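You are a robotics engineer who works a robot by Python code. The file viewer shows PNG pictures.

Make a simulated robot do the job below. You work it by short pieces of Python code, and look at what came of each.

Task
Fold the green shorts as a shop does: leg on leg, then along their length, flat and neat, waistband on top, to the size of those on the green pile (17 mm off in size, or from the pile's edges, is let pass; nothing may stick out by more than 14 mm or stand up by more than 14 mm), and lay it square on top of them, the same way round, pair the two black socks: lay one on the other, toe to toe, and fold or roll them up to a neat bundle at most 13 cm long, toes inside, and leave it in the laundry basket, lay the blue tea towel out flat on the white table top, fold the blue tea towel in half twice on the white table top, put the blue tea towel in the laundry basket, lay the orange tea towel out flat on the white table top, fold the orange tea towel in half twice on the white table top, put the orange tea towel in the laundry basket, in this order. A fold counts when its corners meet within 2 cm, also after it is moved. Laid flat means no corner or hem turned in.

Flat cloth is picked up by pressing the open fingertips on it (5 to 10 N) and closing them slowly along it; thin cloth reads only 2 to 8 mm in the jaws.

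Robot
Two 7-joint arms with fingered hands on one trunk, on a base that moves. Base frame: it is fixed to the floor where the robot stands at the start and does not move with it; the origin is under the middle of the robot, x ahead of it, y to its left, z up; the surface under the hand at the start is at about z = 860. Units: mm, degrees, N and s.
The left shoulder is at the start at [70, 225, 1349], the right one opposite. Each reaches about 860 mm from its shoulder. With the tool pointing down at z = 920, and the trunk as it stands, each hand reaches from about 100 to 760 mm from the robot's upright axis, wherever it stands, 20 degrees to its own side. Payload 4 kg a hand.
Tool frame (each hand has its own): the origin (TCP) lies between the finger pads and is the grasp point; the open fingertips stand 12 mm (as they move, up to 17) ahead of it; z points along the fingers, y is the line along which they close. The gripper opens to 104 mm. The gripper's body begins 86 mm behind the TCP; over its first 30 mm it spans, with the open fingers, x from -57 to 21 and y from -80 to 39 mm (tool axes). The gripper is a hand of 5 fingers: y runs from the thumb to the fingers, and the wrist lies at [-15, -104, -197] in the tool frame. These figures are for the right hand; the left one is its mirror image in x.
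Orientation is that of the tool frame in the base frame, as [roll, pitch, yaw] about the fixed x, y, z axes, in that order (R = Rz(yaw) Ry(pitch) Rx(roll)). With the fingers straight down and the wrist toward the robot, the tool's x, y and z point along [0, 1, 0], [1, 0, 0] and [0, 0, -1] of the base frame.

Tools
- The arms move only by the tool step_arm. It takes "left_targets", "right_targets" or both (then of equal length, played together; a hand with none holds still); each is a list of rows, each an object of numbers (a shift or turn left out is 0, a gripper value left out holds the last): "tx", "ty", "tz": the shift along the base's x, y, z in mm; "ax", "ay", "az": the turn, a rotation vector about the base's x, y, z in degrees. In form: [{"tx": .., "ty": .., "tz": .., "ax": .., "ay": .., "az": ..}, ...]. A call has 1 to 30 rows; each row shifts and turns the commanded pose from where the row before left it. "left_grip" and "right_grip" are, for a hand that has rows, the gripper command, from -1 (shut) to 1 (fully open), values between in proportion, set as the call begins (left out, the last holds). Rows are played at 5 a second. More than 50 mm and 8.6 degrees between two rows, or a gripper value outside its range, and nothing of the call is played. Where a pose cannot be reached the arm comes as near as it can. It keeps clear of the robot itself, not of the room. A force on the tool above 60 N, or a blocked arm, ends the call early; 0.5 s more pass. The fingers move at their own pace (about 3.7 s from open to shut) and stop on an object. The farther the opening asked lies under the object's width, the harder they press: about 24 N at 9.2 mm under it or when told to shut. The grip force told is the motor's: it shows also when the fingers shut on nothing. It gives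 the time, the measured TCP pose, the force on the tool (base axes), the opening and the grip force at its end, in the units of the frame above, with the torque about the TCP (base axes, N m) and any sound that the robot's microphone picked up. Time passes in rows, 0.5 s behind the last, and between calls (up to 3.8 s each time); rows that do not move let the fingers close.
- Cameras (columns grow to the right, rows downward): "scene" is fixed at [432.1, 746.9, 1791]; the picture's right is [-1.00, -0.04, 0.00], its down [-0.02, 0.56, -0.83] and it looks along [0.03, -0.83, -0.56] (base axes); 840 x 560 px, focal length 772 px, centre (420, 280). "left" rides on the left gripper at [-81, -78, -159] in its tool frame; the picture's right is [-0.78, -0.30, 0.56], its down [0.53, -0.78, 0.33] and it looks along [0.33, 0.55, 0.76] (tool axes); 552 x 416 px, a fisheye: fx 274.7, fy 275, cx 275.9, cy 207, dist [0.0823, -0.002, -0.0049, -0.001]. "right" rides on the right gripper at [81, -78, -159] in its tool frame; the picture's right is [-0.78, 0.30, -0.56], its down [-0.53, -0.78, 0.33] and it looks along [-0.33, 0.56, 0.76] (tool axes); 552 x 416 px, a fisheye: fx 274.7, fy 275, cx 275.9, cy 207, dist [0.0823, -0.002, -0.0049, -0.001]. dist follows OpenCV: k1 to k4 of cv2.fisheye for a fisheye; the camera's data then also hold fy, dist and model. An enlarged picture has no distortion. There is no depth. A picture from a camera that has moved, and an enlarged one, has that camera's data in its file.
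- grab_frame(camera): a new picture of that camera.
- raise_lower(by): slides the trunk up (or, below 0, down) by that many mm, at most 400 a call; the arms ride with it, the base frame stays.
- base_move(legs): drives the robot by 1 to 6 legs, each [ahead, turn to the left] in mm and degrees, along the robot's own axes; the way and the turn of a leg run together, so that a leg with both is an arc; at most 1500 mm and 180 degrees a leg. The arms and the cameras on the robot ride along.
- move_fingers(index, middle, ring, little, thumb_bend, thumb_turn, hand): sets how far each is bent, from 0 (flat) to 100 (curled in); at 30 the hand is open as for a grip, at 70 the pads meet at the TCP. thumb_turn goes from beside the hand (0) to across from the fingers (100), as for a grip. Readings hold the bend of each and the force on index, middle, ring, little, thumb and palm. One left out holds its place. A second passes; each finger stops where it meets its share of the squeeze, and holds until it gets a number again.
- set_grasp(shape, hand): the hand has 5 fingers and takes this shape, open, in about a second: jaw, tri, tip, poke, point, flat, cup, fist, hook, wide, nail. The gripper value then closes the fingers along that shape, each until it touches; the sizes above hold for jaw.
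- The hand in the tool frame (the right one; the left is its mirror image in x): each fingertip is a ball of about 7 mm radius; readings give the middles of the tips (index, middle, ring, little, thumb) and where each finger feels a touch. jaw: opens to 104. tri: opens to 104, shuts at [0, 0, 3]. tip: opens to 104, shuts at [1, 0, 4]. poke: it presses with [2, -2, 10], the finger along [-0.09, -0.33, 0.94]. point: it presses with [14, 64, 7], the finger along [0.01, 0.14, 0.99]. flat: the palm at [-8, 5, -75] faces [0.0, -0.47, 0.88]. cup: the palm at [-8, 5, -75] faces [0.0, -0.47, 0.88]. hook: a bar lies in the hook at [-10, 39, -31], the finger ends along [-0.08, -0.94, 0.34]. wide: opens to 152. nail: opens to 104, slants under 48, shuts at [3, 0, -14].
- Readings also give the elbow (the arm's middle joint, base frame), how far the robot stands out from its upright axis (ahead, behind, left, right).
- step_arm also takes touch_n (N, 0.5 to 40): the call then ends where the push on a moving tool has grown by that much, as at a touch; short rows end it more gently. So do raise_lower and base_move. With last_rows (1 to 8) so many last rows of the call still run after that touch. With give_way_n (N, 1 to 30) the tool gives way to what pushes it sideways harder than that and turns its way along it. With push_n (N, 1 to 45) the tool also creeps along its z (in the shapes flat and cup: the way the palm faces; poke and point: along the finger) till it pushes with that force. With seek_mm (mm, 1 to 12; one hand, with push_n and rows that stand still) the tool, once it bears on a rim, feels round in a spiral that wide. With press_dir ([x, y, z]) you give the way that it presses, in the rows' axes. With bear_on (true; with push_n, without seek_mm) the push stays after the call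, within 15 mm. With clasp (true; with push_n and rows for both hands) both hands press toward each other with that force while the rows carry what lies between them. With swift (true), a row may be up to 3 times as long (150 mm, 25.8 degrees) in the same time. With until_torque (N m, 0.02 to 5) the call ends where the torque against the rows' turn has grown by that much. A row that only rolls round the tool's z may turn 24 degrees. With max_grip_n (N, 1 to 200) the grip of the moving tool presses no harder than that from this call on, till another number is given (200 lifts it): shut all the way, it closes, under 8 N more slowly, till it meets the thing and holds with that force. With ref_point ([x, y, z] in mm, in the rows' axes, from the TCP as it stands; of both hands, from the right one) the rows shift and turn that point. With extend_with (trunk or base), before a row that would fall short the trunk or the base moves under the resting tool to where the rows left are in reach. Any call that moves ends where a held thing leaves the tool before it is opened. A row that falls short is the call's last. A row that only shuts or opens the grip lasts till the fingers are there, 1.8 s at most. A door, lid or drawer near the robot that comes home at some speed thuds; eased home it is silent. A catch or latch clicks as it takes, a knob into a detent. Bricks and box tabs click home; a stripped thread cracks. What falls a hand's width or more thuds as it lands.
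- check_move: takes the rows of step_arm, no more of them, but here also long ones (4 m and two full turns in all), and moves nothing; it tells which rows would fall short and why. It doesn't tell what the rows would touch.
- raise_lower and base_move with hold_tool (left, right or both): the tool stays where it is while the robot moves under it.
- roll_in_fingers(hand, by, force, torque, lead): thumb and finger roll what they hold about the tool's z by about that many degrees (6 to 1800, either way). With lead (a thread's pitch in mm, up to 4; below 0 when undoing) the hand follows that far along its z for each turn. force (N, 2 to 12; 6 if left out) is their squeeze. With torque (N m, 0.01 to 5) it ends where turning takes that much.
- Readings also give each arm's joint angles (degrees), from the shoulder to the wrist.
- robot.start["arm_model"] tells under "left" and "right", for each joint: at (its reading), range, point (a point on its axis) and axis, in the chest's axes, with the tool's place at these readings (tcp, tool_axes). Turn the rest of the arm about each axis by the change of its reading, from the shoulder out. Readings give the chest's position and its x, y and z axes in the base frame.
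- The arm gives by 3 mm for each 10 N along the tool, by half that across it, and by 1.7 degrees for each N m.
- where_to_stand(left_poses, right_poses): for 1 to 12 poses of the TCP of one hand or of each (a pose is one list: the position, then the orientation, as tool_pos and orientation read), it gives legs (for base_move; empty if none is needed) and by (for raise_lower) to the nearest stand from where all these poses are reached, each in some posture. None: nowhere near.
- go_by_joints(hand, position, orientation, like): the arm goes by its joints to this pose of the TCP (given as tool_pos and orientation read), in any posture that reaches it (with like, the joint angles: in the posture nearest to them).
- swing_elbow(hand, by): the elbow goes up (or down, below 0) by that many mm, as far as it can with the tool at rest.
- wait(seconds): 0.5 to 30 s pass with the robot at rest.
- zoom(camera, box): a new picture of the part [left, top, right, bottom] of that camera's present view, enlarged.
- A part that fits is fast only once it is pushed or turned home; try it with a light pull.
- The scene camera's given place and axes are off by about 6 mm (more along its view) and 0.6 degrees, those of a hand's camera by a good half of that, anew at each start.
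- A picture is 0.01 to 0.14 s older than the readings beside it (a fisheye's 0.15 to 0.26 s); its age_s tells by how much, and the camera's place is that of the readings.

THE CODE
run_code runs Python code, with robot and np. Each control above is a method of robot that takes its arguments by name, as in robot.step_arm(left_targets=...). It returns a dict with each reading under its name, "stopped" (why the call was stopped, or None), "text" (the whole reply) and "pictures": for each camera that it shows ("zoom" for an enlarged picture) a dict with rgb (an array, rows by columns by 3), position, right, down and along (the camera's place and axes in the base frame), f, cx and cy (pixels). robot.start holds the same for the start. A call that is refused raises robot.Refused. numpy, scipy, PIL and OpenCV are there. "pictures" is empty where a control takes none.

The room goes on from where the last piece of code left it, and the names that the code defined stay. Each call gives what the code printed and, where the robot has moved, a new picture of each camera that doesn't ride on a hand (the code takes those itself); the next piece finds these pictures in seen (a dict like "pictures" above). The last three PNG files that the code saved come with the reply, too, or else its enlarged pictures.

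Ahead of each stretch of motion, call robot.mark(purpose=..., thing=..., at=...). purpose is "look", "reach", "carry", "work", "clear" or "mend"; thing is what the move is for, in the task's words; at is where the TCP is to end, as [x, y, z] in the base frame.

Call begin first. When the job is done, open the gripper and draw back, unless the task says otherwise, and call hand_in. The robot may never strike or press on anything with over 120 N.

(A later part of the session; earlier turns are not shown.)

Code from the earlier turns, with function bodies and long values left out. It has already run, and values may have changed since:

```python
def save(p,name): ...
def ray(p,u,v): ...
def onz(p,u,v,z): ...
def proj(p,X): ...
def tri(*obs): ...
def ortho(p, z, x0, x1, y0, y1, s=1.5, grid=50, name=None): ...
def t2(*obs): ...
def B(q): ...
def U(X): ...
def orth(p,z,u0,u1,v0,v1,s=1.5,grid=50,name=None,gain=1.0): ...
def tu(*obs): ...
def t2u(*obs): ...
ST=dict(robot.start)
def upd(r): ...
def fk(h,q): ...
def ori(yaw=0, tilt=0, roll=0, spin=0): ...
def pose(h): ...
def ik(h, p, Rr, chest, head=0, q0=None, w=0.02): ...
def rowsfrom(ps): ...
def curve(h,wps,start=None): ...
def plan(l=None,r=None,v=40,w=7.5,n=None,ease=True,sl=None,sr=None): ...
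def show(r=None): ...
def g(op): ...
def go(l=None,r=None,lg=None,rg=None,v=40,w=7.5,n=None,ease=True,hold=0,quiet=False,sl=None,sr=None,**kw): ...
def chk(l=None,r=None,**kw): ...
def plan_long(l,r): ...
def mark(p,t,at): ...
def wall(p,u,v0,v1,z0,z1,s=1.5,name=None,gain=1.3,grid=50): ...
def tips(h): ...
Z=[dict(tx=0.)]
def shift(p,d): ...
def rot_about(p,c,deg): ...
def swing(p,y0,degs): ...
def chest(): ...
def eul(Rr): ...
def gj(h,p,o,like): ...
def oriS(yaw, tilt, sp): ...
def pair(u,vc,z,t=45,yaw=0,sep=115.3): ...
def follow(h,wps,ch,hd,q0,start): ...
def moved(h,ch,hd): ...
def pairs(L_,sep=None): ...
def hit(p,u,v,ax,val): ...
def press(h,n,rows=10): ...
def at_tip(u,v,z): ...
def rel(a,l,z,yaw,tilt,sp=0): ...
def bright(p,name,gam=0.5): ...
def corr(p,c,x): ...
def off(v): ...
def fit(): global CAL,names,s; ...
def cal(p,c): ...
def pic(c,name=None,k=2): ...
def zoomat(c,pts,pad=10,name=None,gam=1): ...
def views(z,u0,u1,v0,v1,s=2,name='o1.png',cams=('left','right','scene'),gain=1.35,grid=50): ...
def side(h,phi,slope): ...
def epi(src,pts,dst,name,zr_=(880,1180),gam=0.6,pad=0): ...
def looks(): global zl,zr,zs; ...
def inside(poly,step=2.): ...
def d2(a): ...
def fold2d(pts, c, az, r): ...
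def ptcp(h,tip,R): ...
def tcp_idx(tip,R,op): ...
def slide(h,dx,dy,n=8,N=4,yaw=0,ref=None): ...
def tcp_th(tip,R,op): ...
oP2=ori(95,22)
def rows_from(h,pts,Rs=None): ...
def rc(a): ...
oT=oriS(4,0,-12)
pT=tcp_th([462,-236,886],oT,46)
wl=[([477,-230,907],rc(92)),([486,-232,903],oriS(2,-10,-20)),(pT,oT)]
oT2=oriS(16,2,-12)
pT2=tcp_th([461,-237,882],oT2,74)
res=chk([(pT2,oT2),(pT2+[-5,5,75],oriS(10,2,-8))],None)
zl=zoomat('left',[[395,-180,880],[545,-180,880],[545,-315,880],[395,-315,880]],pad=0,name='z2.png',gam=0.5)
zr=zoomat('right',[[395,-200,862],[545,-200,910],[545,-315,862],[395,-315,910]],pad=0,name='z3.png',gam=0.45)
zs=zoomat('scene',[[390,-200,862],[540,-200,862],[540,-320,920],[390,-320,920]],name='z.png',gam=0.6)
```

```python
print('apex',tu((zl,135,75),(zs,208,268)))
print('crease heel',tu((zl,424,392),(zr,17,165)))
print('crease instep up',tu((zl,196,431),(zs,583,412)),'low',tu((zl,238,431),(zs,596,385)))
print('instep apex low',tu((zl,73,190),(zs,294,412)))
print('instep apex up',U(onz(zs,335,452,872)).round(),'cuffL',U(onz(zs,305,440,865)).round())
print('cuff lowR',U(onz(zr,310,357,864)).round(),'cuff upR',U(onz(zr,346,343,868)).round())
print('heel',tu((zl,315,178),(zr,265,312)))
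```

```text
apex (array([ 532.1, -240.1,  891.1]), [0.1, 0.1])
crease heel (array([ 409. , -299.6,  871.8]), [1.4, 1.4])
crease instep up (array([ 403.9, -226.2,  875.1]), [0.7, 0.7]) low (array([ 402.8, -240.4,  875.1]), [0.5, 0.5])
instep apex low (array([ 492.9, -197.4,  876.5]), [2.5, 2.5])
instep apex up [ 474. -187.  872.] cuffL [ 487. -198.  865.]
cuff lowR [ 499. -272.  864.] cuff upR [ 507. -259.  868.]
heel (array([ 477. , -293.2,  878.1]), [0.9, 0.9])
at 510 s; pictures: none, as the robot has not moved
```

```python
oS2=ori(15,-35)
def tcp_idx(tip,R,op): return np.array(tip,float)-R@np.array([0,op/2+6.5,4.])
wl=[(tcp_idx([556,-228,915],ori(13,-20),52),ori(13,-20)),(tcp_idx([548,-232,873],oS2,48),oS2),(tcp_idx([520,-240,873],oS2,48),oS2),(tcp_idx([506,-241,884],oS2,48),oS2)]
print([w[0].round() for w in wl])
res=chk(wl,None)
if 'every row' in res['text']:
    mark('mend','two black socks',[500,-242,892])
    go(wl,None,lg=g(48),v=10,w=6,hold=1); print(tips('left')[[0,4]])
    zl=cal(robot.zoom(camera='left',box=[220,170,440,400])['pictures']['zoom'],'left'); bright(zl,'z2.png',0.5)
    zr=zoomat('right',[[395,-200,862],[545,-200,930],[545,-315,862],[395,-315,910]],pad=0,name='z3.png',gam=0.45)
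```

```text
[array([ 528., -235.,  930.]), array([ 526., -238.,  894.]), array([ 498., -246.,  894.]), array([ 484., -247.,  905.])]
every row is in reach
left fingertips at the last pose, as now bent (base frame): [[434.0, -368.0, 877.0], [424.0, -359.0, 946.0], [426.0, -342.0, 954.0], [430.0, -331.0, 960.0], [362.0, -367.0, 928.0]]
left pos [ 484.6 -246.5  905.3] y [ 0.79  0.21 -0.57] z [-0.55 -0.15 -0.82] F [ 1.6 -1.7 -1.7] open 47.4 grip 0.1 ff [0.0, 0.1, 0.0, 0.1, 0.1, 0.0] q [44, 21, -63, 86, 45, -92, 70] elb [ 315.   20. 1128.]
right pos [ 511.8 -383.7  885.8] y [-0.08  0.92  0.38] z [-0.03  0.38 -0.93] F [0.5 1.6 1.2] open 0.0 grip 0.0 ff [0.0, 0.0, 0.0, 0.0, 0.0, 0.0] q [48, 33, -77, 65, -50, 55, 82] elb [ 297. -692. 1161.]
t 513.5 base [  16. -296.] -1.1 chest z 1349.2
[[ 507.2 -240.1  884.1]
 [ 457.  -253.6  920.8]]
at 514 s; pictures: scene, z2.png, z3.png
```

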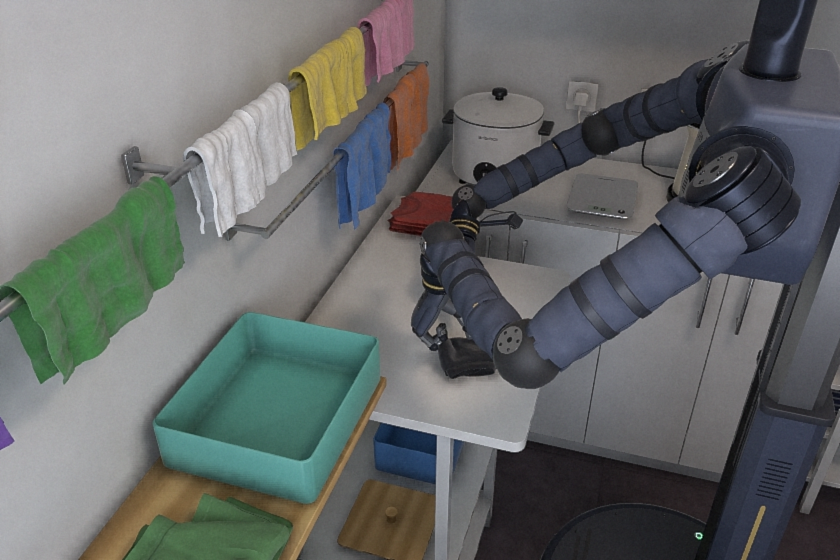

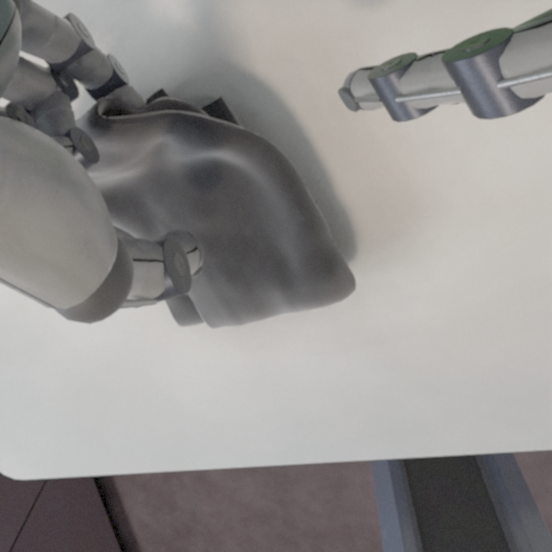

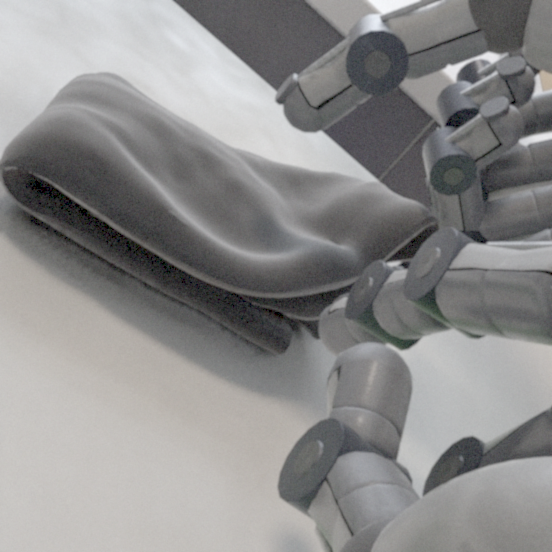

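```python
pC=tcp_idx([502,-241,889],oS2,0)
go([(pC,oS2)],None,lg=-1,n=8,ease=False,hold=3,max_grip_n=20,quiet=True); print(ST['left_grip_force'] if 'left_grip_force' in ST else '')
wl=[([484,-244,922],ori(13,-33)),([452,-248,945],ori(10,-26))]
res=chk(wl,None)
if 'every row' in res['text']:
    go(wl,None,v=9,hold=1)
    zl=cal(robot.zoom(camera='left',box=[220,170,440,400])['pictures']['zoom'],'left'); bright(zl,'z2.png',0.5)
    zr=zoomat('right',[[385,-200,862],[545,-200,970],[545,-315,862],[385,-315,950]],pad=0,name='z3.png',gam=0.45)
    zs=zoomat('scene',[[380,-200,862],[540,-200,862],[540,-320,950],[380,-320,950]],name='z.png',gam=0.6)
```

```text
every row is in reach
left fingertips at the last pose, as now bent (base frame): [[371.0, -362.0, 938.0], [389.0, -354.0, 992.0], [391.0, -337.0, 1001.0], [394.0, -326.0, 1007.0], [359.0, -359.0, 946.0]]
left pos [ 451.9 -247.9  945. ] y [ 0.88  0.16 -0.44] z [-0.44 -0.08 -0.9 ] F [ 0.2 -0.8  0.2] open 0.0 grip 19.8 ff [0.0, 0.0, 0.1, 0.0, 0.1, 0.0] q [44, 25, -66, 104, 40, -96, 76] elb [ 309.   44. 1133.]
right pos [ 511.8 -383.6  885.9] y [-0.08  0.92  0.38] z [-0.03  0.38 -0.93] F [0.4 1.6 1.3] open 0.0 grip 0.1 ff [0.1, 0.0, 0.0, 0.1, 0.0, 0.0] q [48, 33, -77, 66, -51, 54, 82] elb [ 296. -693. 1161.]
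t 518.8 base [  16. -296.] -1.1 chest z 1348.3
at 519 s; pictures: scene, z2.png, z3.png, z.png
```

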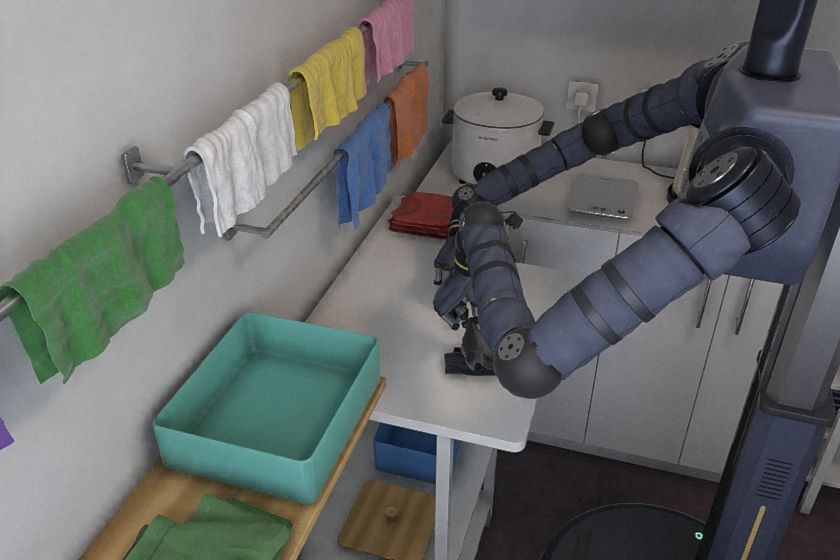

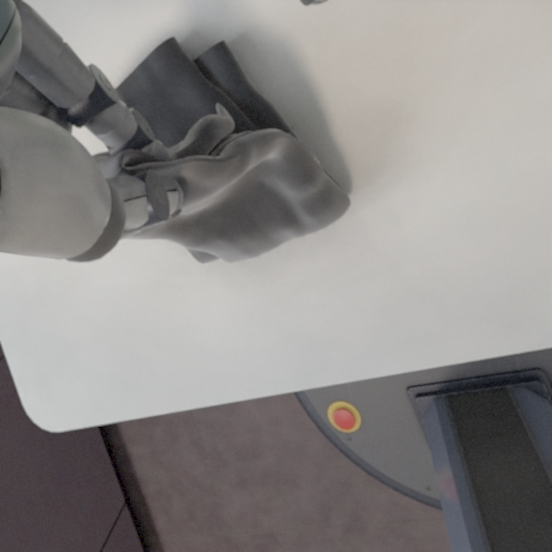

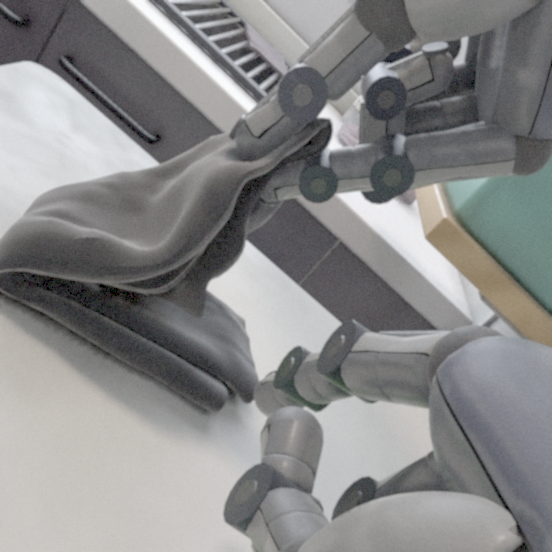

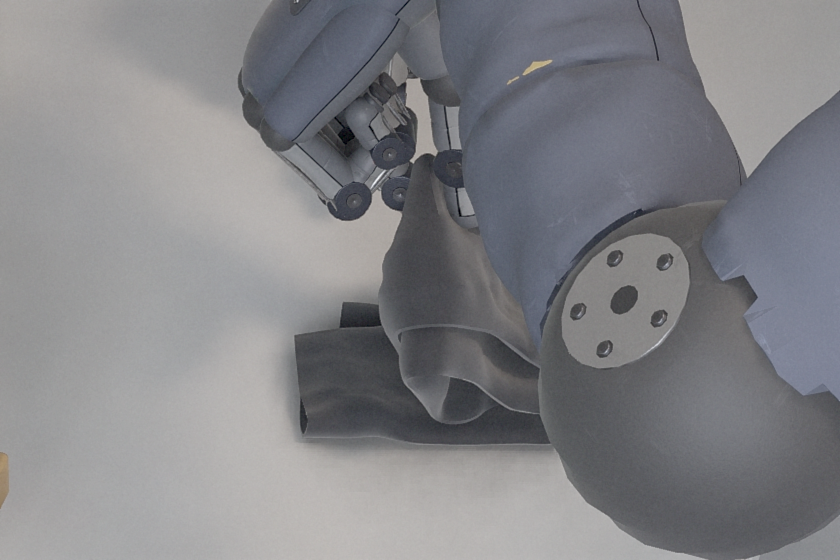

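```python
print('crease heel',U(onz(zl,349,203,871)).round(),'instep',U(onz(zl,203,262,874)).round())
print('cuff upR',U(onz(zl,173,38,868)).round(),'lowR',U(onz(zl,222,42,864)).round(),'cuffL',U(onz(zs,303,436,865)).round())
print('apex',tu((zr,328,125),(zs,428,155)))
```

```text
crease heel [ 403. -303.  871.] instep [ 396. -228.  874.]
cuff upR [ 505. -256.  868.] lowR [ 494. -277.  864.] cuffL [ 488. -203.  865.]
apex (array([ 458.3, -253.1,  965.3]), [0.4, 0.4])
at 519 s; pictures: none, as the robot has not moved
```

```python
wr=[(ptcp('right',[488,-275,893],oP2),oP2),(ptcp('right',[488,-256,884],oP2),oP2),(ptcp('right',[488,-254,866],oP2),oP2)]
wl=[([440,-250,946],ori(9,-22)),([428,-252,946],ori(7,-18)),([420,-253,945],ori(6,-15))]
res=chk(None,wr)
if 'every row' in res['text']:
    go(None,wr,v=14,quiet=True)
    r=upd(robot.step_arm(right_targets=Z*4,push_n=4,press_dir=[0,0,-1])); print(tips('right')[0])
    wl=[([420,-253,948],ori(6,-15)),([398,-256,943],ori(3,-8)),([415,-254,941],ori(6,-20)),([440,-250,929],ori(10,-30))]
    res=chk(wl,None)
    if 'every row' in res['text']:
        go(wl,None,v=9,hold=1)
        zl=cal(robot.zoom(camera='left',box=[220,170,440,400])['pictures']['zoom'],'left'); bright(zl,'z2.png',0.5)
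        pic('right','right_now.png')
        zs=zoomat('scene',[[380,-200,862],[540,-200,862],[540,-320,950],[380,-320,950]],name='z.png',gam=0.6)
```

```text
every row is in reach
right fingertips at the last pose, as now bent (base frame): [[401.0, -379.0, 872.0], [409.0, -468.0, 899.0], [423.0, -475.0, 902.0], [435.0, -479.0, 906.0], [391.0, -417.0, 885.0]]
[ 487.9 -257.4  870. ]
every row is in reach
left fingertips at the last pose, as now bent (base frame): [[360.0, -360.0, 921.0], [385.0, -353.0, 981.0], [389.0, -336.0, 988.0], [390.0, -324.0, 993.0], [347.0, -357.0, 930.0]]
left pos [ 440.  -250.1  928.8] y [ 0.85  0.15 -0.5 ] z [-0.49 -0.09 -0.87] F [-0.3 -0.5  0.6] open 0.0 grip 20.1 ff [0.0, 0.0, 0.0, 0.1, 0.0, 0.1] q [42, 25, -66, 102, 41, -96, 75] elb [ 304.   42. 1126.]
right pos [ 507.1 -314.8  846.5] y [-0.08  0.92  0.37] z [-0.04  0.37 -0.93] F [-0.9  0.9  1.9] open 0.0 grip 0.0 ff [0.0, 0.0, 0.1, 0.0, 0.0, 0.0] q [46, 22, -78, 57, -52, 50, 81] elb [ 308. -637. 1135.]
t 525.2 base [  16. -296.] -1.1 chest z 1348.1
at 525 s; pictures: scene, z2.png, right_now.png, z.png
```

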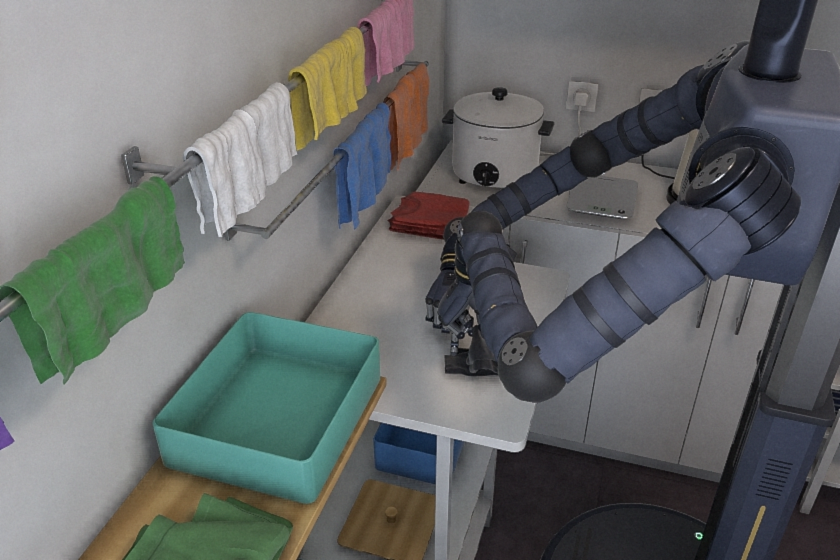

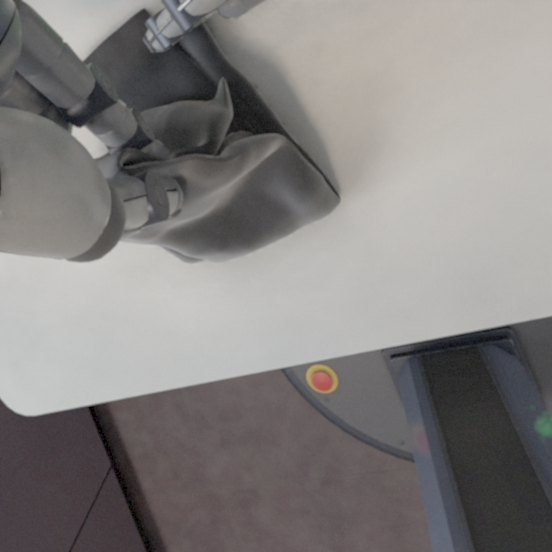

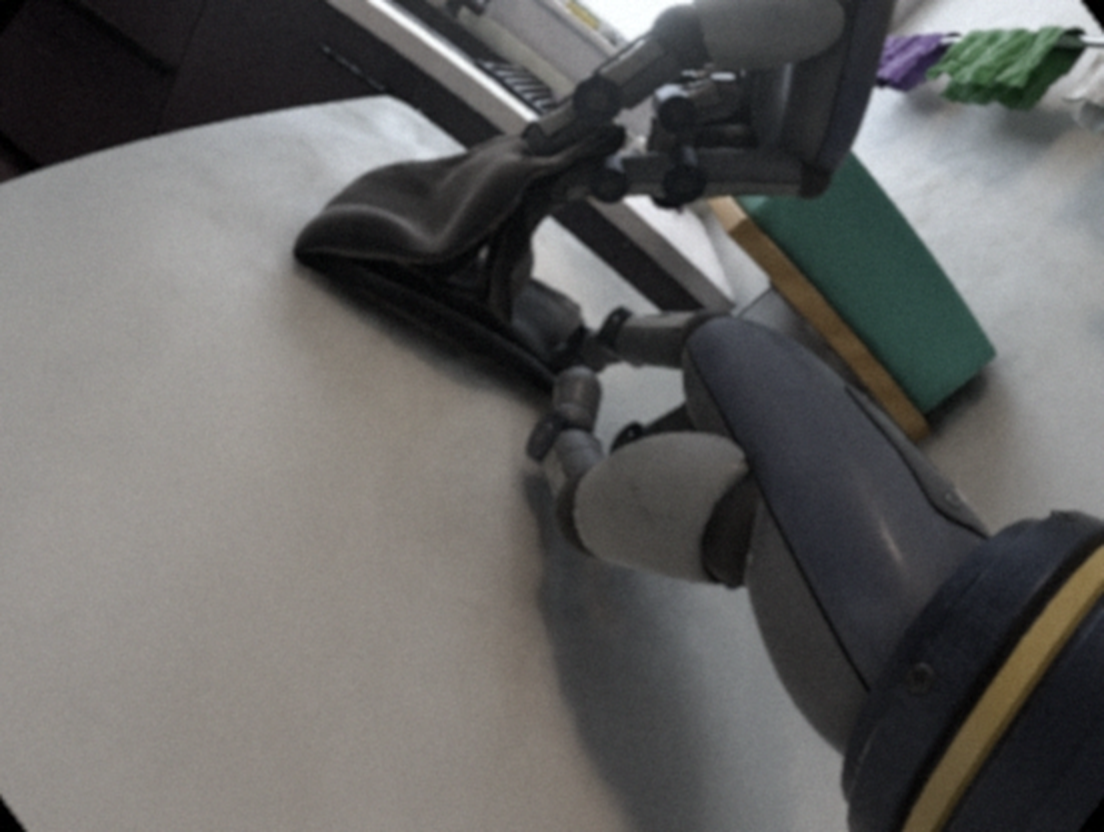

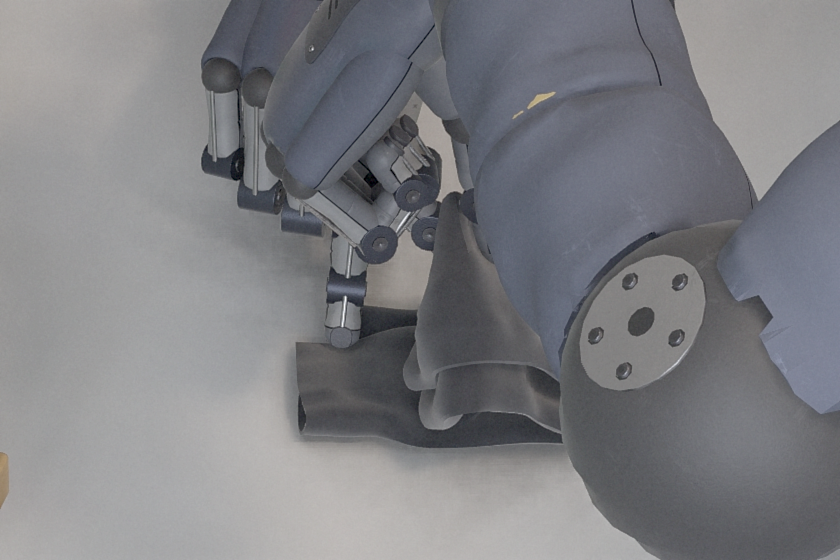

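```python
wl=[([415,-254,950],ori(5,-18)),([375,-262,950],ori(-4,2)),([340,-270,928],ori(-12,25)),([322,-274,908],ori(-16,38))]
res=chk(wl,None)
if 'every row' in res['text']:
    go(wl,None,v=11,hold=1)
    pic('left','left_now.png'); pic('right','right_now.png')
    zs=zoomat('scene',[[300,-200,862],[520,-200,862],[520,-320,950],[300,-320,950]],name='z.png',gam=0.6)
```

```text
every row is in reach
left fingertips at the last pose, as now bent (base frame): [[243.0, -355.0, 908.0], [209.0, -323.0, 953.0], [213.0, -306.0, 957.0], [216.0, -293.0, 959.0], [233.0, -347.0, 899.0]]
left pos [ 321.6 -274.2  907.7] y [ 0.75 -0.21  0.62] z [ 0.6  -0.17 -0.78] F [2.9 1.1 2.3] open 0.0 grip 19.7 ff [0.0, 0.0, 0.0, 0.0, 0.0, 0.1] q [27, 32, -113, 116, -62, -88, 103] elb [ 215.   80. 1087.]
right pos [ 507.1 -314.8  846.4] y [-0.08  0.92  0.37] z [-0.04  0.37 -0.93] F [-0.9  1.   1.8] open 0.0 grip 0.2 ff [0.0, 0.1, 0.0, 0.0, 0.1, 0.0] q [46, 22, -78, 57, -52, 50, 81] elb [ 309. -636. 1136.]
t 528.7 base [  16. -296.] -1.1 chest z 1348.7
at 529 s; pictures: scene, left_now.png, right_now.png, z.png
```

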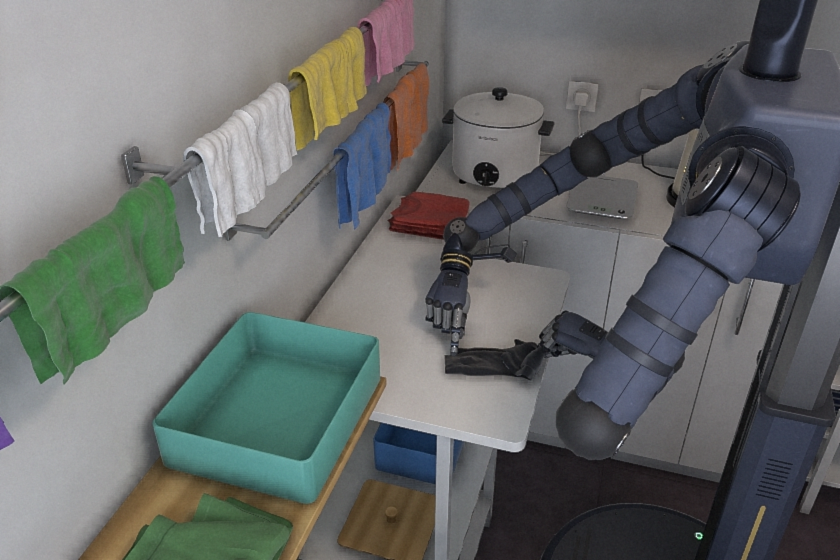

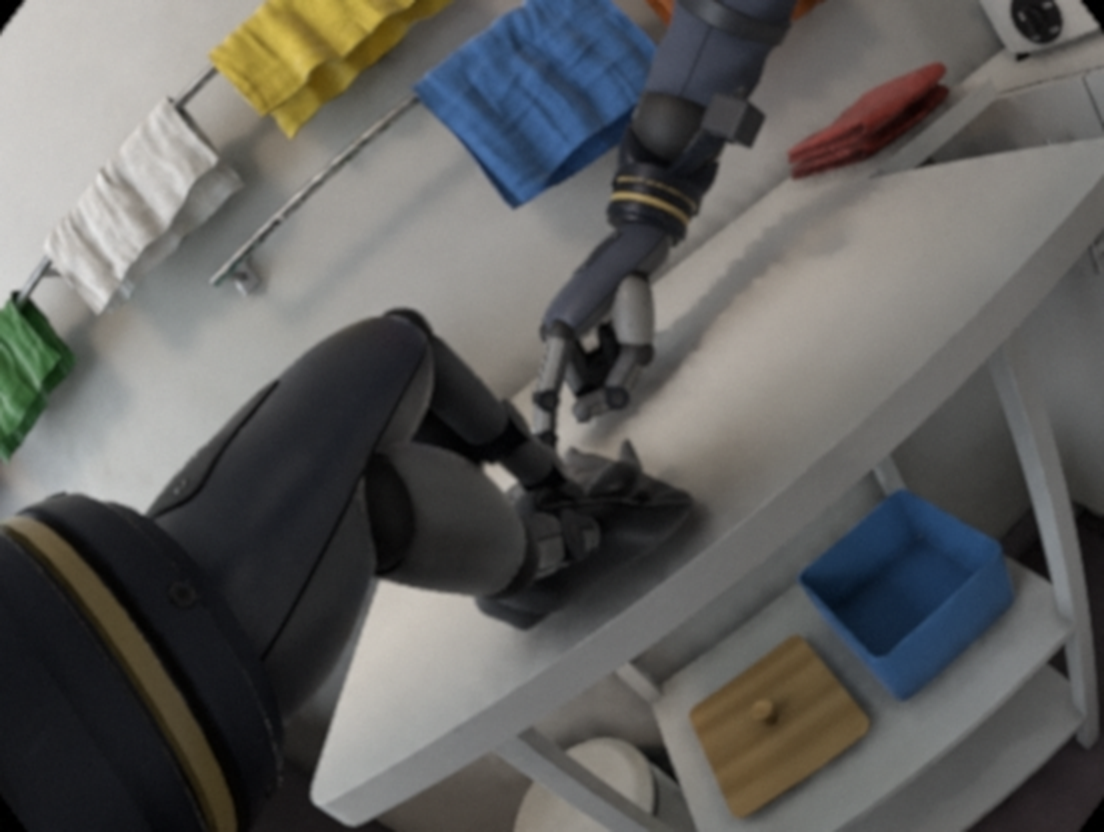

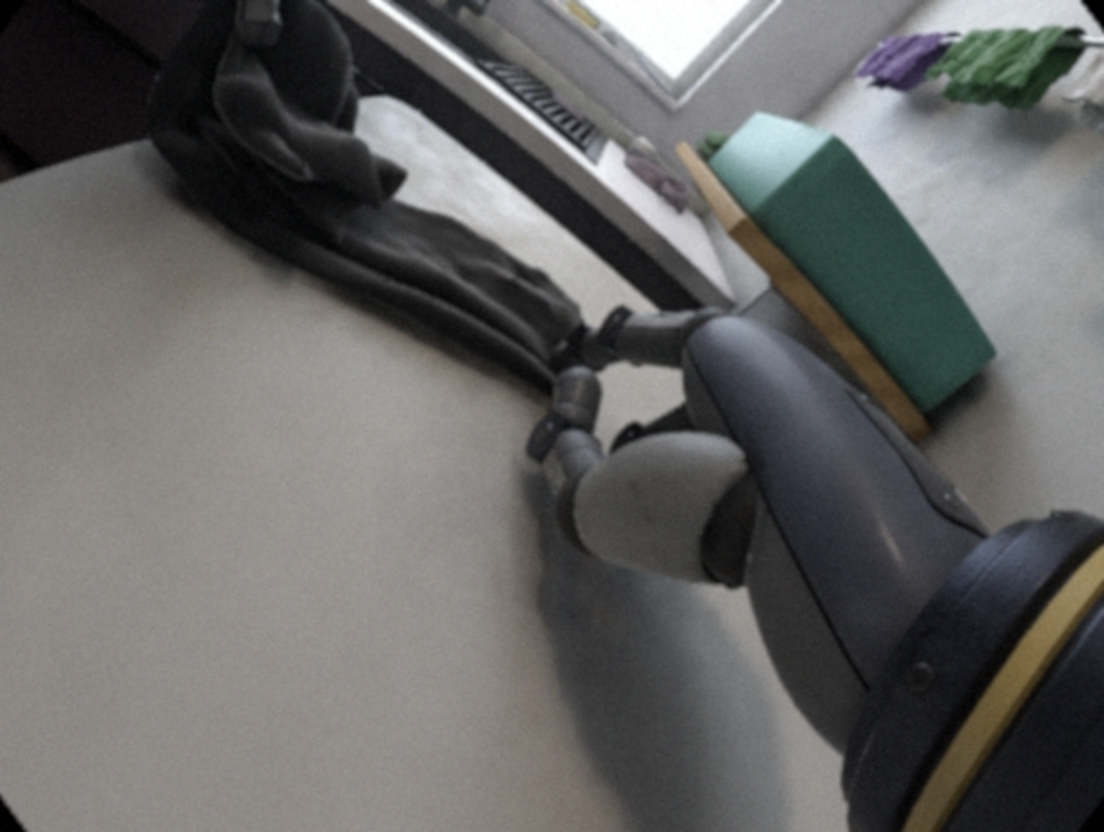

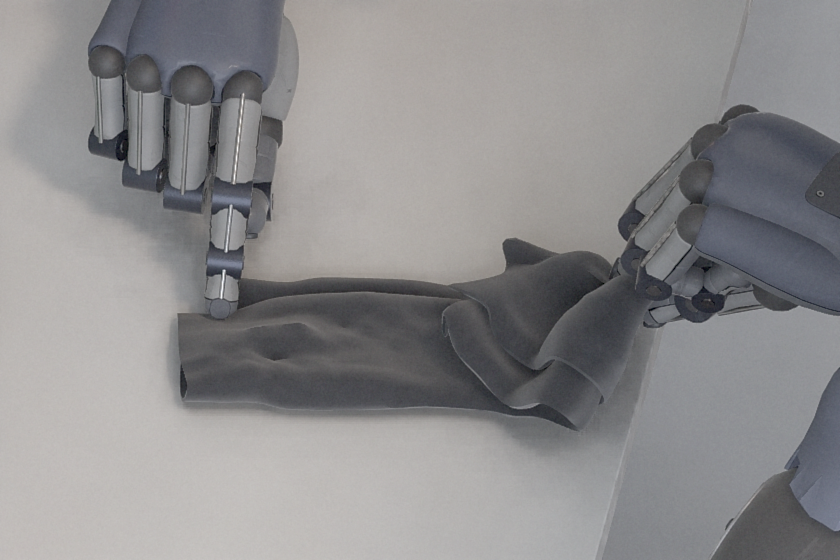

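```python
wl=[([308,-277,888],ori(-20,50)),([300,-278,872],ori(-22,58))]
res=chk(wl,None)
if 'every row' in res['text']:
    go(wl,None,v=8,hold=1)
    pic('left','left_now.png'); pic('right','right_now.png')
    zs=zoomat('scene',[[280,-200,862],[520,-200,862],[520,-320,930],[280,-320,930]],name='z.png',gam=0.6)
```

```text
every row is in reach
left fingertips at the last pose, as now bent (base frame): [[221.0, -353.0, 875.0], [180.0, -310.0, 902.0], [184.0, -293.0, 904.0], [188.0, -280.0, 904.0], [214.0, -347.0, 862.0]]
left pos [ 300.4 -278.   872.3] y [ 0.49 -0.2   0.85] z [ 0.79 -0.32 -0.53] F [2.8 1.6 2.3] open 0.0 grip 19.5 ff [0.1, 0.0, 0.0, 0.0, 0.0, 0.0] q [22, 27, -119, 92, -86, -93, 121] elb [ 194.   57. 1065.]
right pos [ 507.  -314.8  846.5] y [-0.08  0.92  0.37] z [-0.04  0.37 -0.93] F [-1.   1.2  1.8] open 96.0 grip 0.1 ff [0.0, 0.1, 0.0, 0.0, 0.1, 0.0] q [46, 22, -78, 57, -52, 50, 81] elb [ 309. -636. 1136.]
t 530.6 base [  16. -296.] -1.1 chest z 1348.8
at 531 s; pictures: scene, left_now.png, right_now.png, z.png
```

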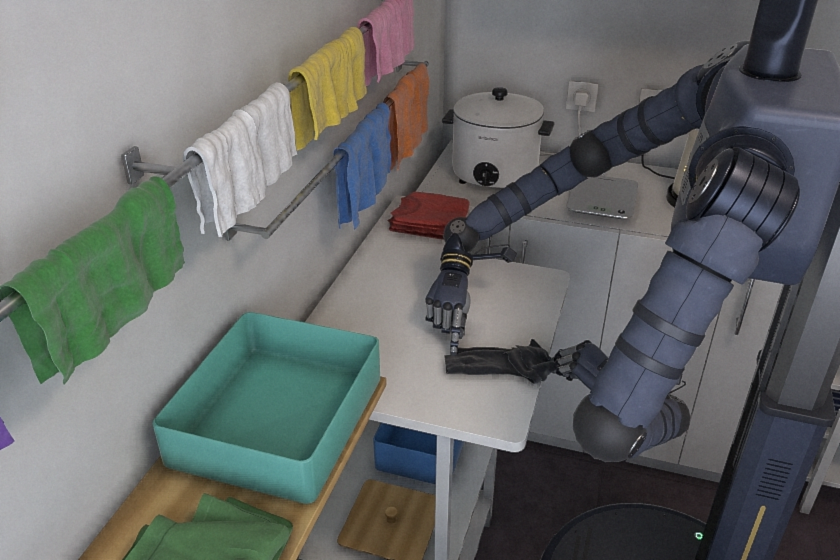

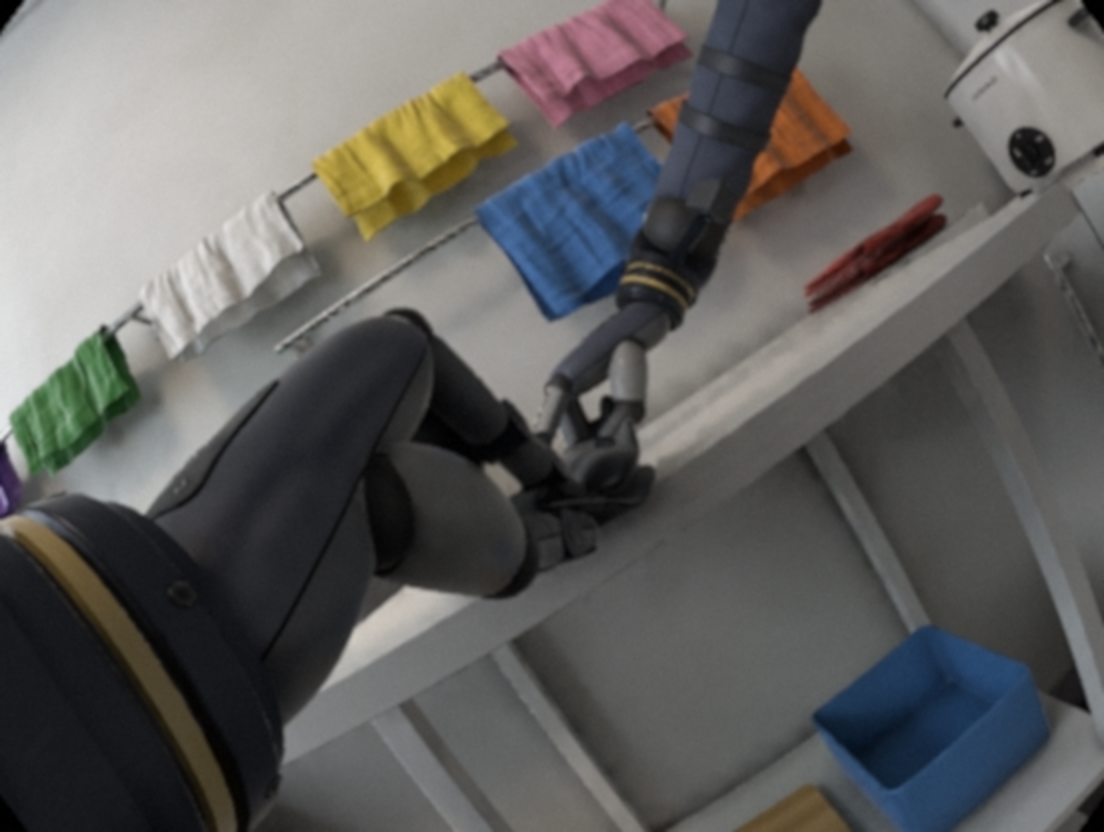

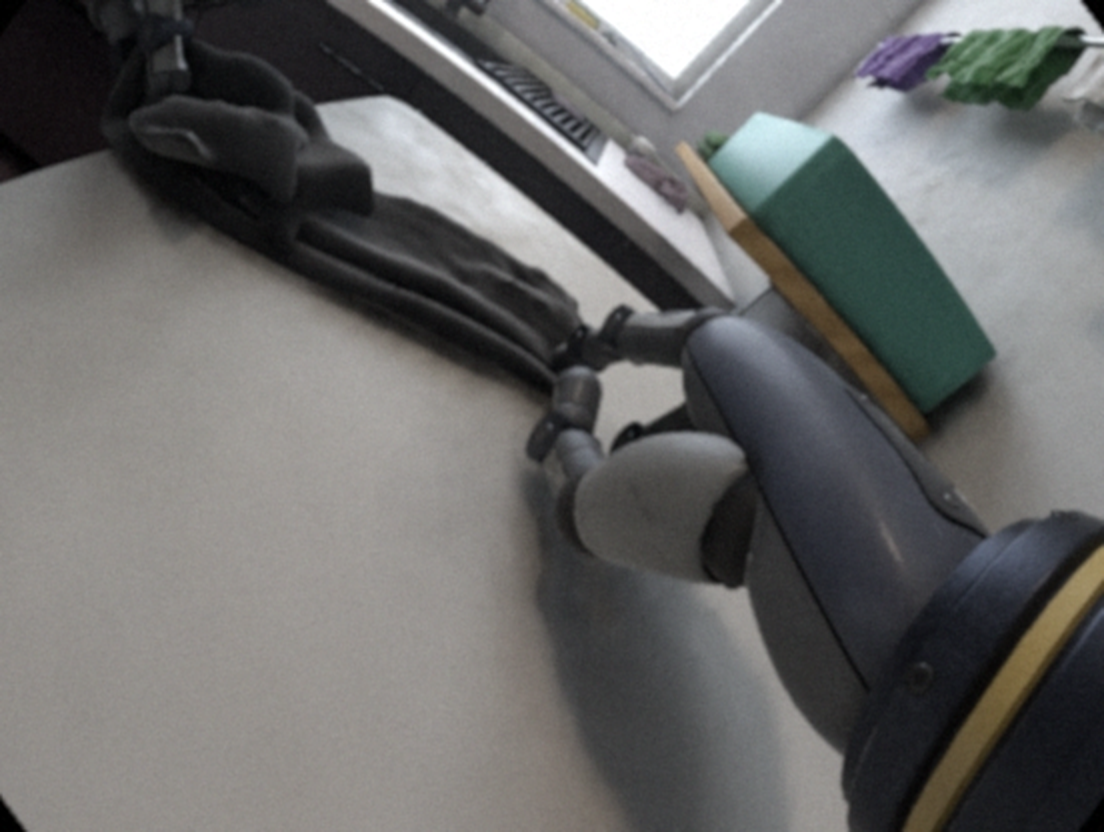

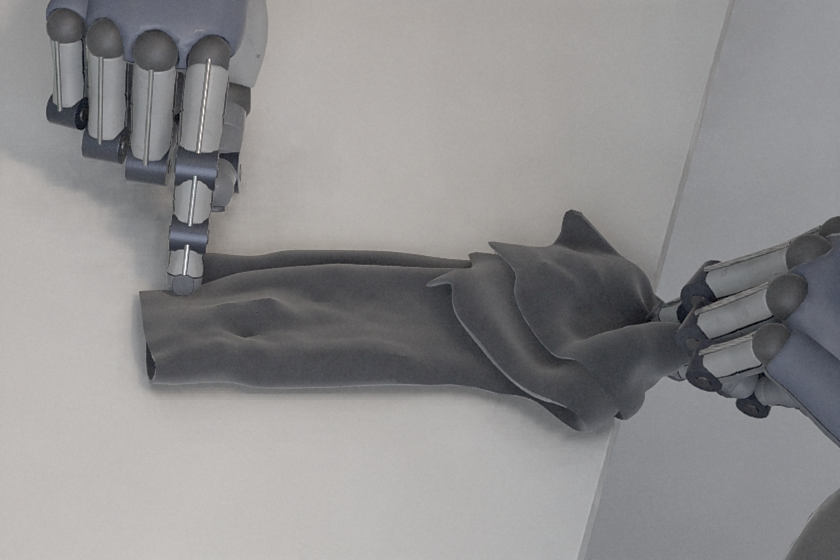

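```python
wl=[([303,-275,876],ori(-8,56)),([303,-272,878],ori(10,52))]
res=chk(wl,None)
if 'every row' in res['text']:
    go(wl,None,v=8,w=5,hold=1)
    pic('right','right_now.png')
    zs=zoomat('scene',[[280,-200,862],[520,-200,862],[520,-320,930],[280,-320,930]],name='z.png',gam=0.6)
```

```text
every row is in reach
left fingertips at the last pose, as now bent (base frame): [[227.0, -344.0, 880.0], [173.0, -330.0, 913.0], [168.0, -313.0, 916.0], [164.0, -300.0, 917.0], [217.0, -342.0, 868.0]]
left pos [ 303.1 -271.8  877.5] y [0.61 0.1  0.79] z [ 0.78  0.14 -0.62] F [2.1 1.6 0.1] open 0.0 grip 20.2 ff [0.0, 0.1, 0.1, 0.1, 0.0, 0.0] q [-1, 16, -89, 89, -87, -99, 107] elb [  84.   -5. 1026.]
right pos [ 506.9 -314.9  846.4] y [-0.08  0.92  0.37] z [-0.04  0.37 -0.93] F [-0.9  1.6  1.7] open 96.0 grip 0.1 ff [0.1, 0.0, 0.0, 0.0, 0.0, 0.0] q [46, 22, -78, 57, -52, 50, 81] elb [ 309. -636. 1135.]
t 532.6 base [  16. -296.] -1.1 chest z 1348.5
at 533 s; pictures: scene, right_now.png, z.png
```

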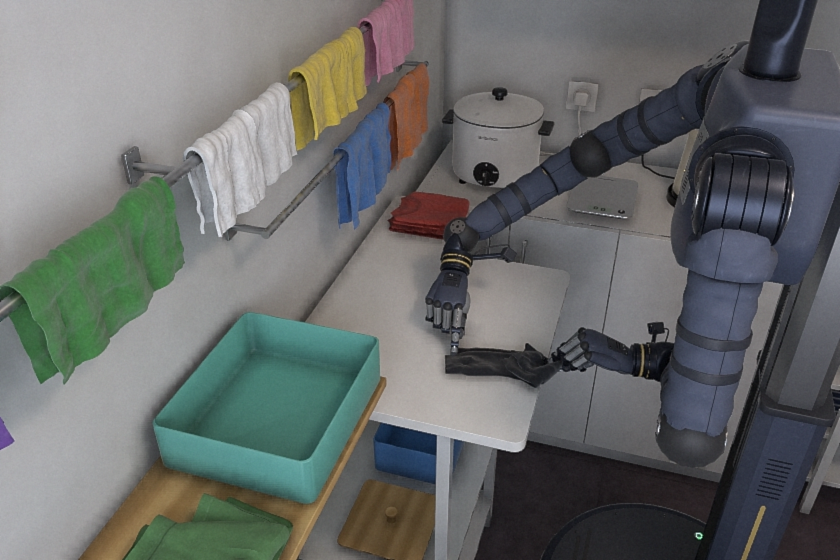

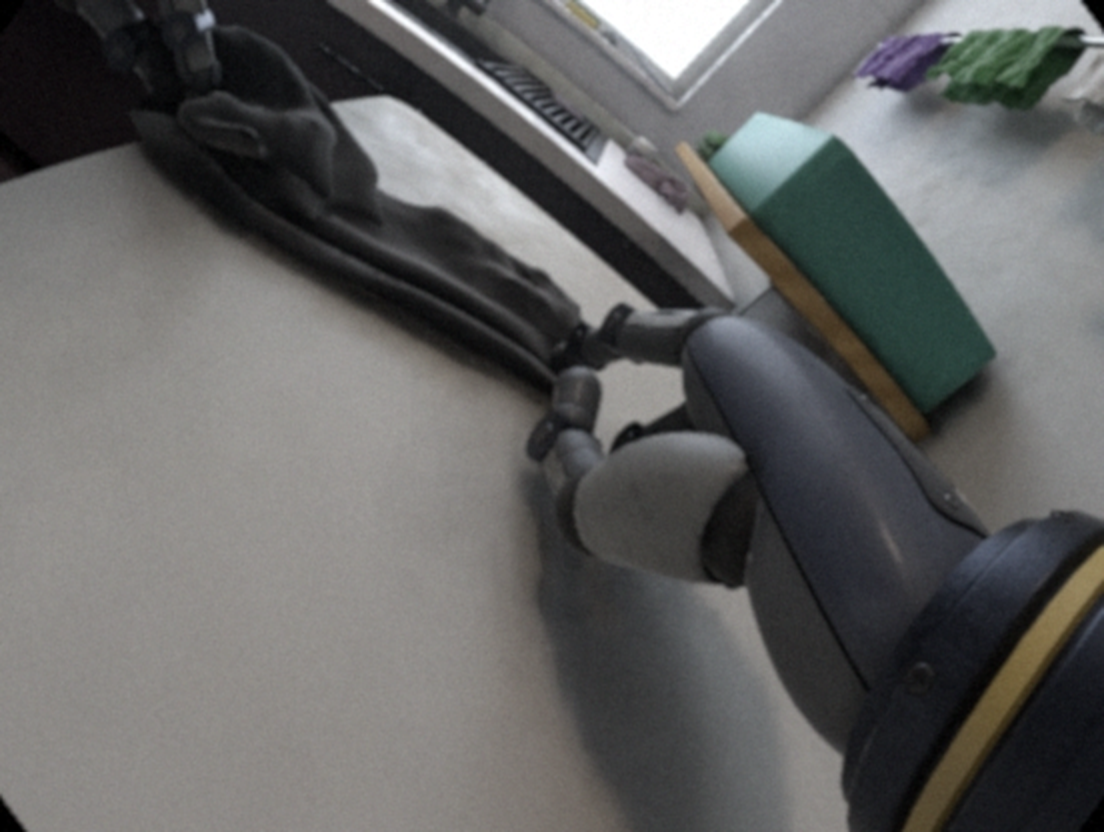

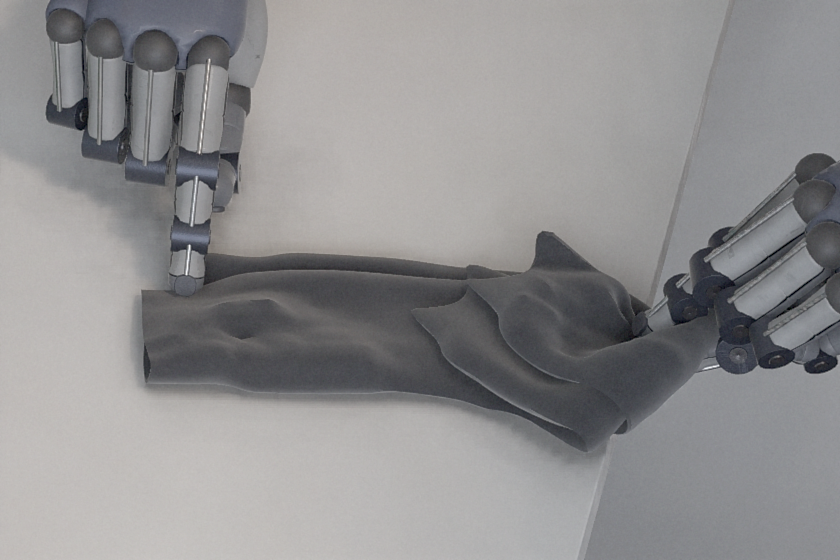

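```python
wl=[([311,-270,903],ori(10,36)),([339,-266,935],ori(9,10)),([385,-259,949],ori(8,-20)),([425,-252,939],ori(8,-35)),([447,-248,922],ori(8,-39))]
res=chk(wl,None)
if 'every row' in res['text']:
    go(wl,None,v=10,w=6,hold=1)
    zl=cal(robot.zoom(camera='left',box=[220,170,440,400])['pictures']['zoom'],'left'); bright(zl,'z2.png',0.5)
    zr=cal(robot.zoom(camera='right',box=[130,30,340,220])['pictures']['zoom'],'right'); bright(zr,'z3.png',0.45)
    zs=zoomat('scene',[[380,-200,862],[540,-200,862],[540,-320,950],[380,-320,950]],name='z.png',gam=0.6)
```

```text
every row is in reach
left fingertips at the last pose, as now bent (base frame): [[366.0, -359.0, 915.0], [401.0, -355.0, 969.0], [406.0, -338.0, 976.0], [408.0, -326.0, 980.0], [355.0, -357.0, 925.0]]
left pos [ 447.1 -247.4  922.3] y [ 0.77  0.1  -0.63] z [-0.63 -0.09 -0.77] F [-0.9 -0.   1.3] open 0.0 grip 19.8 ff [0.0, 0.0, 0.0, 0.0, 0.0, 0.0] q [30, 13, -43, 92, 32, -106, 54] elb [ 267.  -17. 1076.]
right pos [ 507.  -314.8  846.4] y [-0.08  0.92  0.37] z [-0.04  0.37 -0.93] F [-0.3  2.1  1.1] open 96.0 grip 0.1 ff [0.0, 0.1, 0.0, 0.0, 0.0, 0.0] q [46, 22, -78, 57, -52, 50, 81] elb [ 309. -636. 1136.]
t 537.5 base [  16. -296.] -1.1 chest z 1348.7
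at 538 s; pictures: scene, z2.png, z3.png, z.png
```

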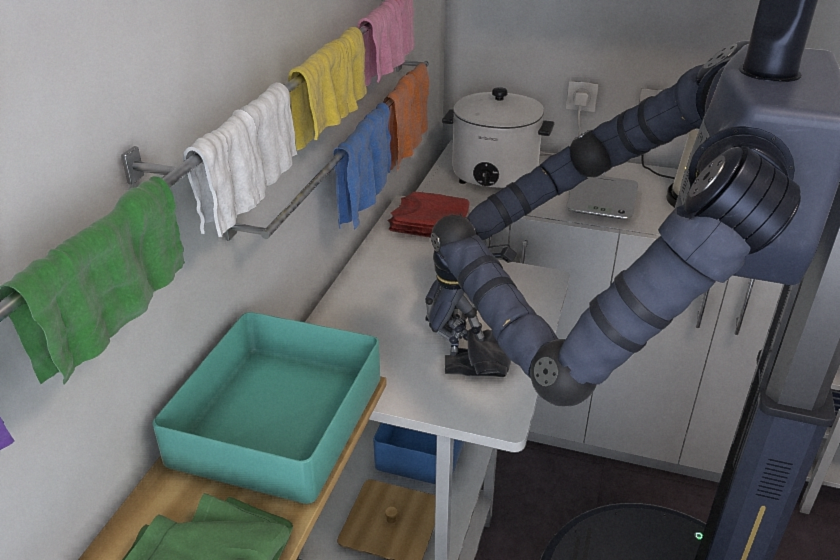

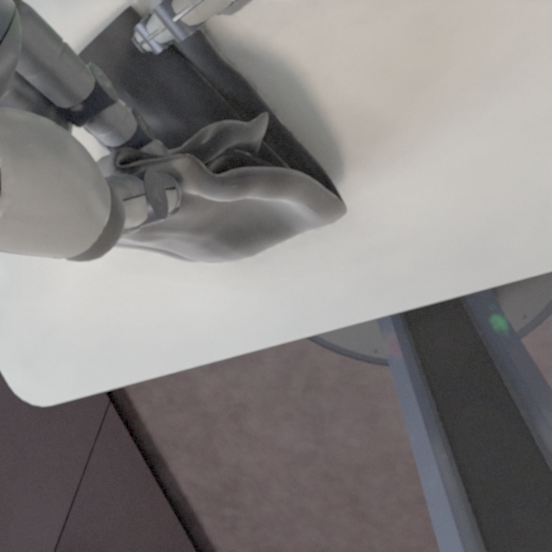

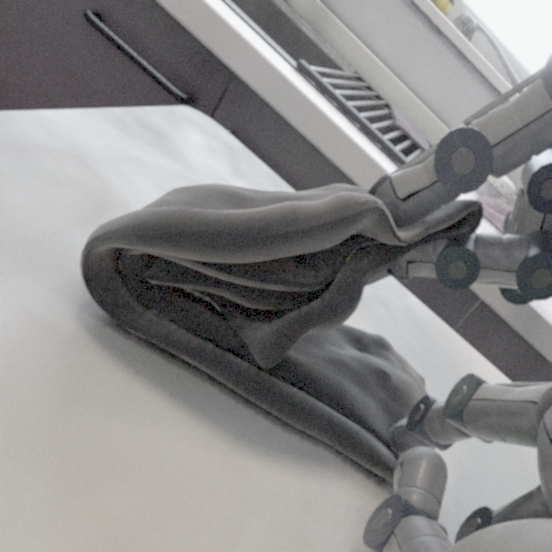

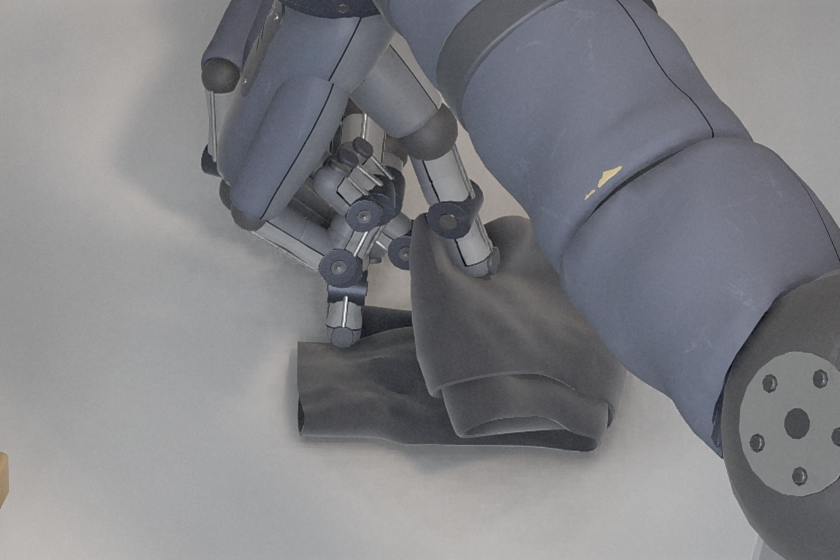

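```python
print('crease heel',tu((zl,346,208),(zr,83,265)))
print('crease instep',U(onz(zs,600,440,872)).round(),U(onz(zs,613,415,875)).round())
print('apex',tu((zr,480,203),(zs,420,214)),'spike',tu((zl,268,113),(zr,268,370)))
print('cuffL',U(onz(zs,303,436,865)).round(),'cuff upR',U(onz(zs,298,343,868)).round())
```

```text
crease heel (array([ 385.5, -302.1,  873.5]), [0.4, 0.4])
crease instep [ 382. -226.  872.] [ 380. -238.  875.]
apex (array([ 457.6, -247.6,  941.9]), [0.9, 0.9]) spike (array([ 437.6, -291. ,  875.7]), [0.5, 0.5])
cuffL [ 488. -203.  865.] cuff upR [ 504. -250.  868.]
at 538 s; pictures: none, as the robot has not moved
```

```python
pr=pose('right')[0]
res=chk([([461,-244,925],ori(10,-39))],None)
if 'every row' in res['text']:
    go([([461,-244,925],ori(10,-39))],None,v=6,hold=1,quiet=True)
    zl=cal(robot.zoom(camera='left',box=[220,170,440,400])['pictures']['zoom'],'left'); bright(zl,'z2.png',0.5)
    zr=cal(robot.zoom(camera='right',box=[130,30,340,220])['pictures']['zoom'],'right'); bright(zr,'z3.png',0.45)
    zs=zoomat('scene',[[380,-200,862],[540,-200,862],[540,-320,950],[380,-320,950]],name='z.png',gam=0.6)
```

```text
every row is in reach
left fingertips at the last pose, as now bent (base frame): [[380.0, -360.0, 918.0], [415.0, -354.0, 972.0], [419.0, -338.0, 979.0], [421.0, -326.0, 984.0], [369.0, -358.0, 928.0]]
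at 539 s; pictures: scene, z2.png, z3.png, z.png
```

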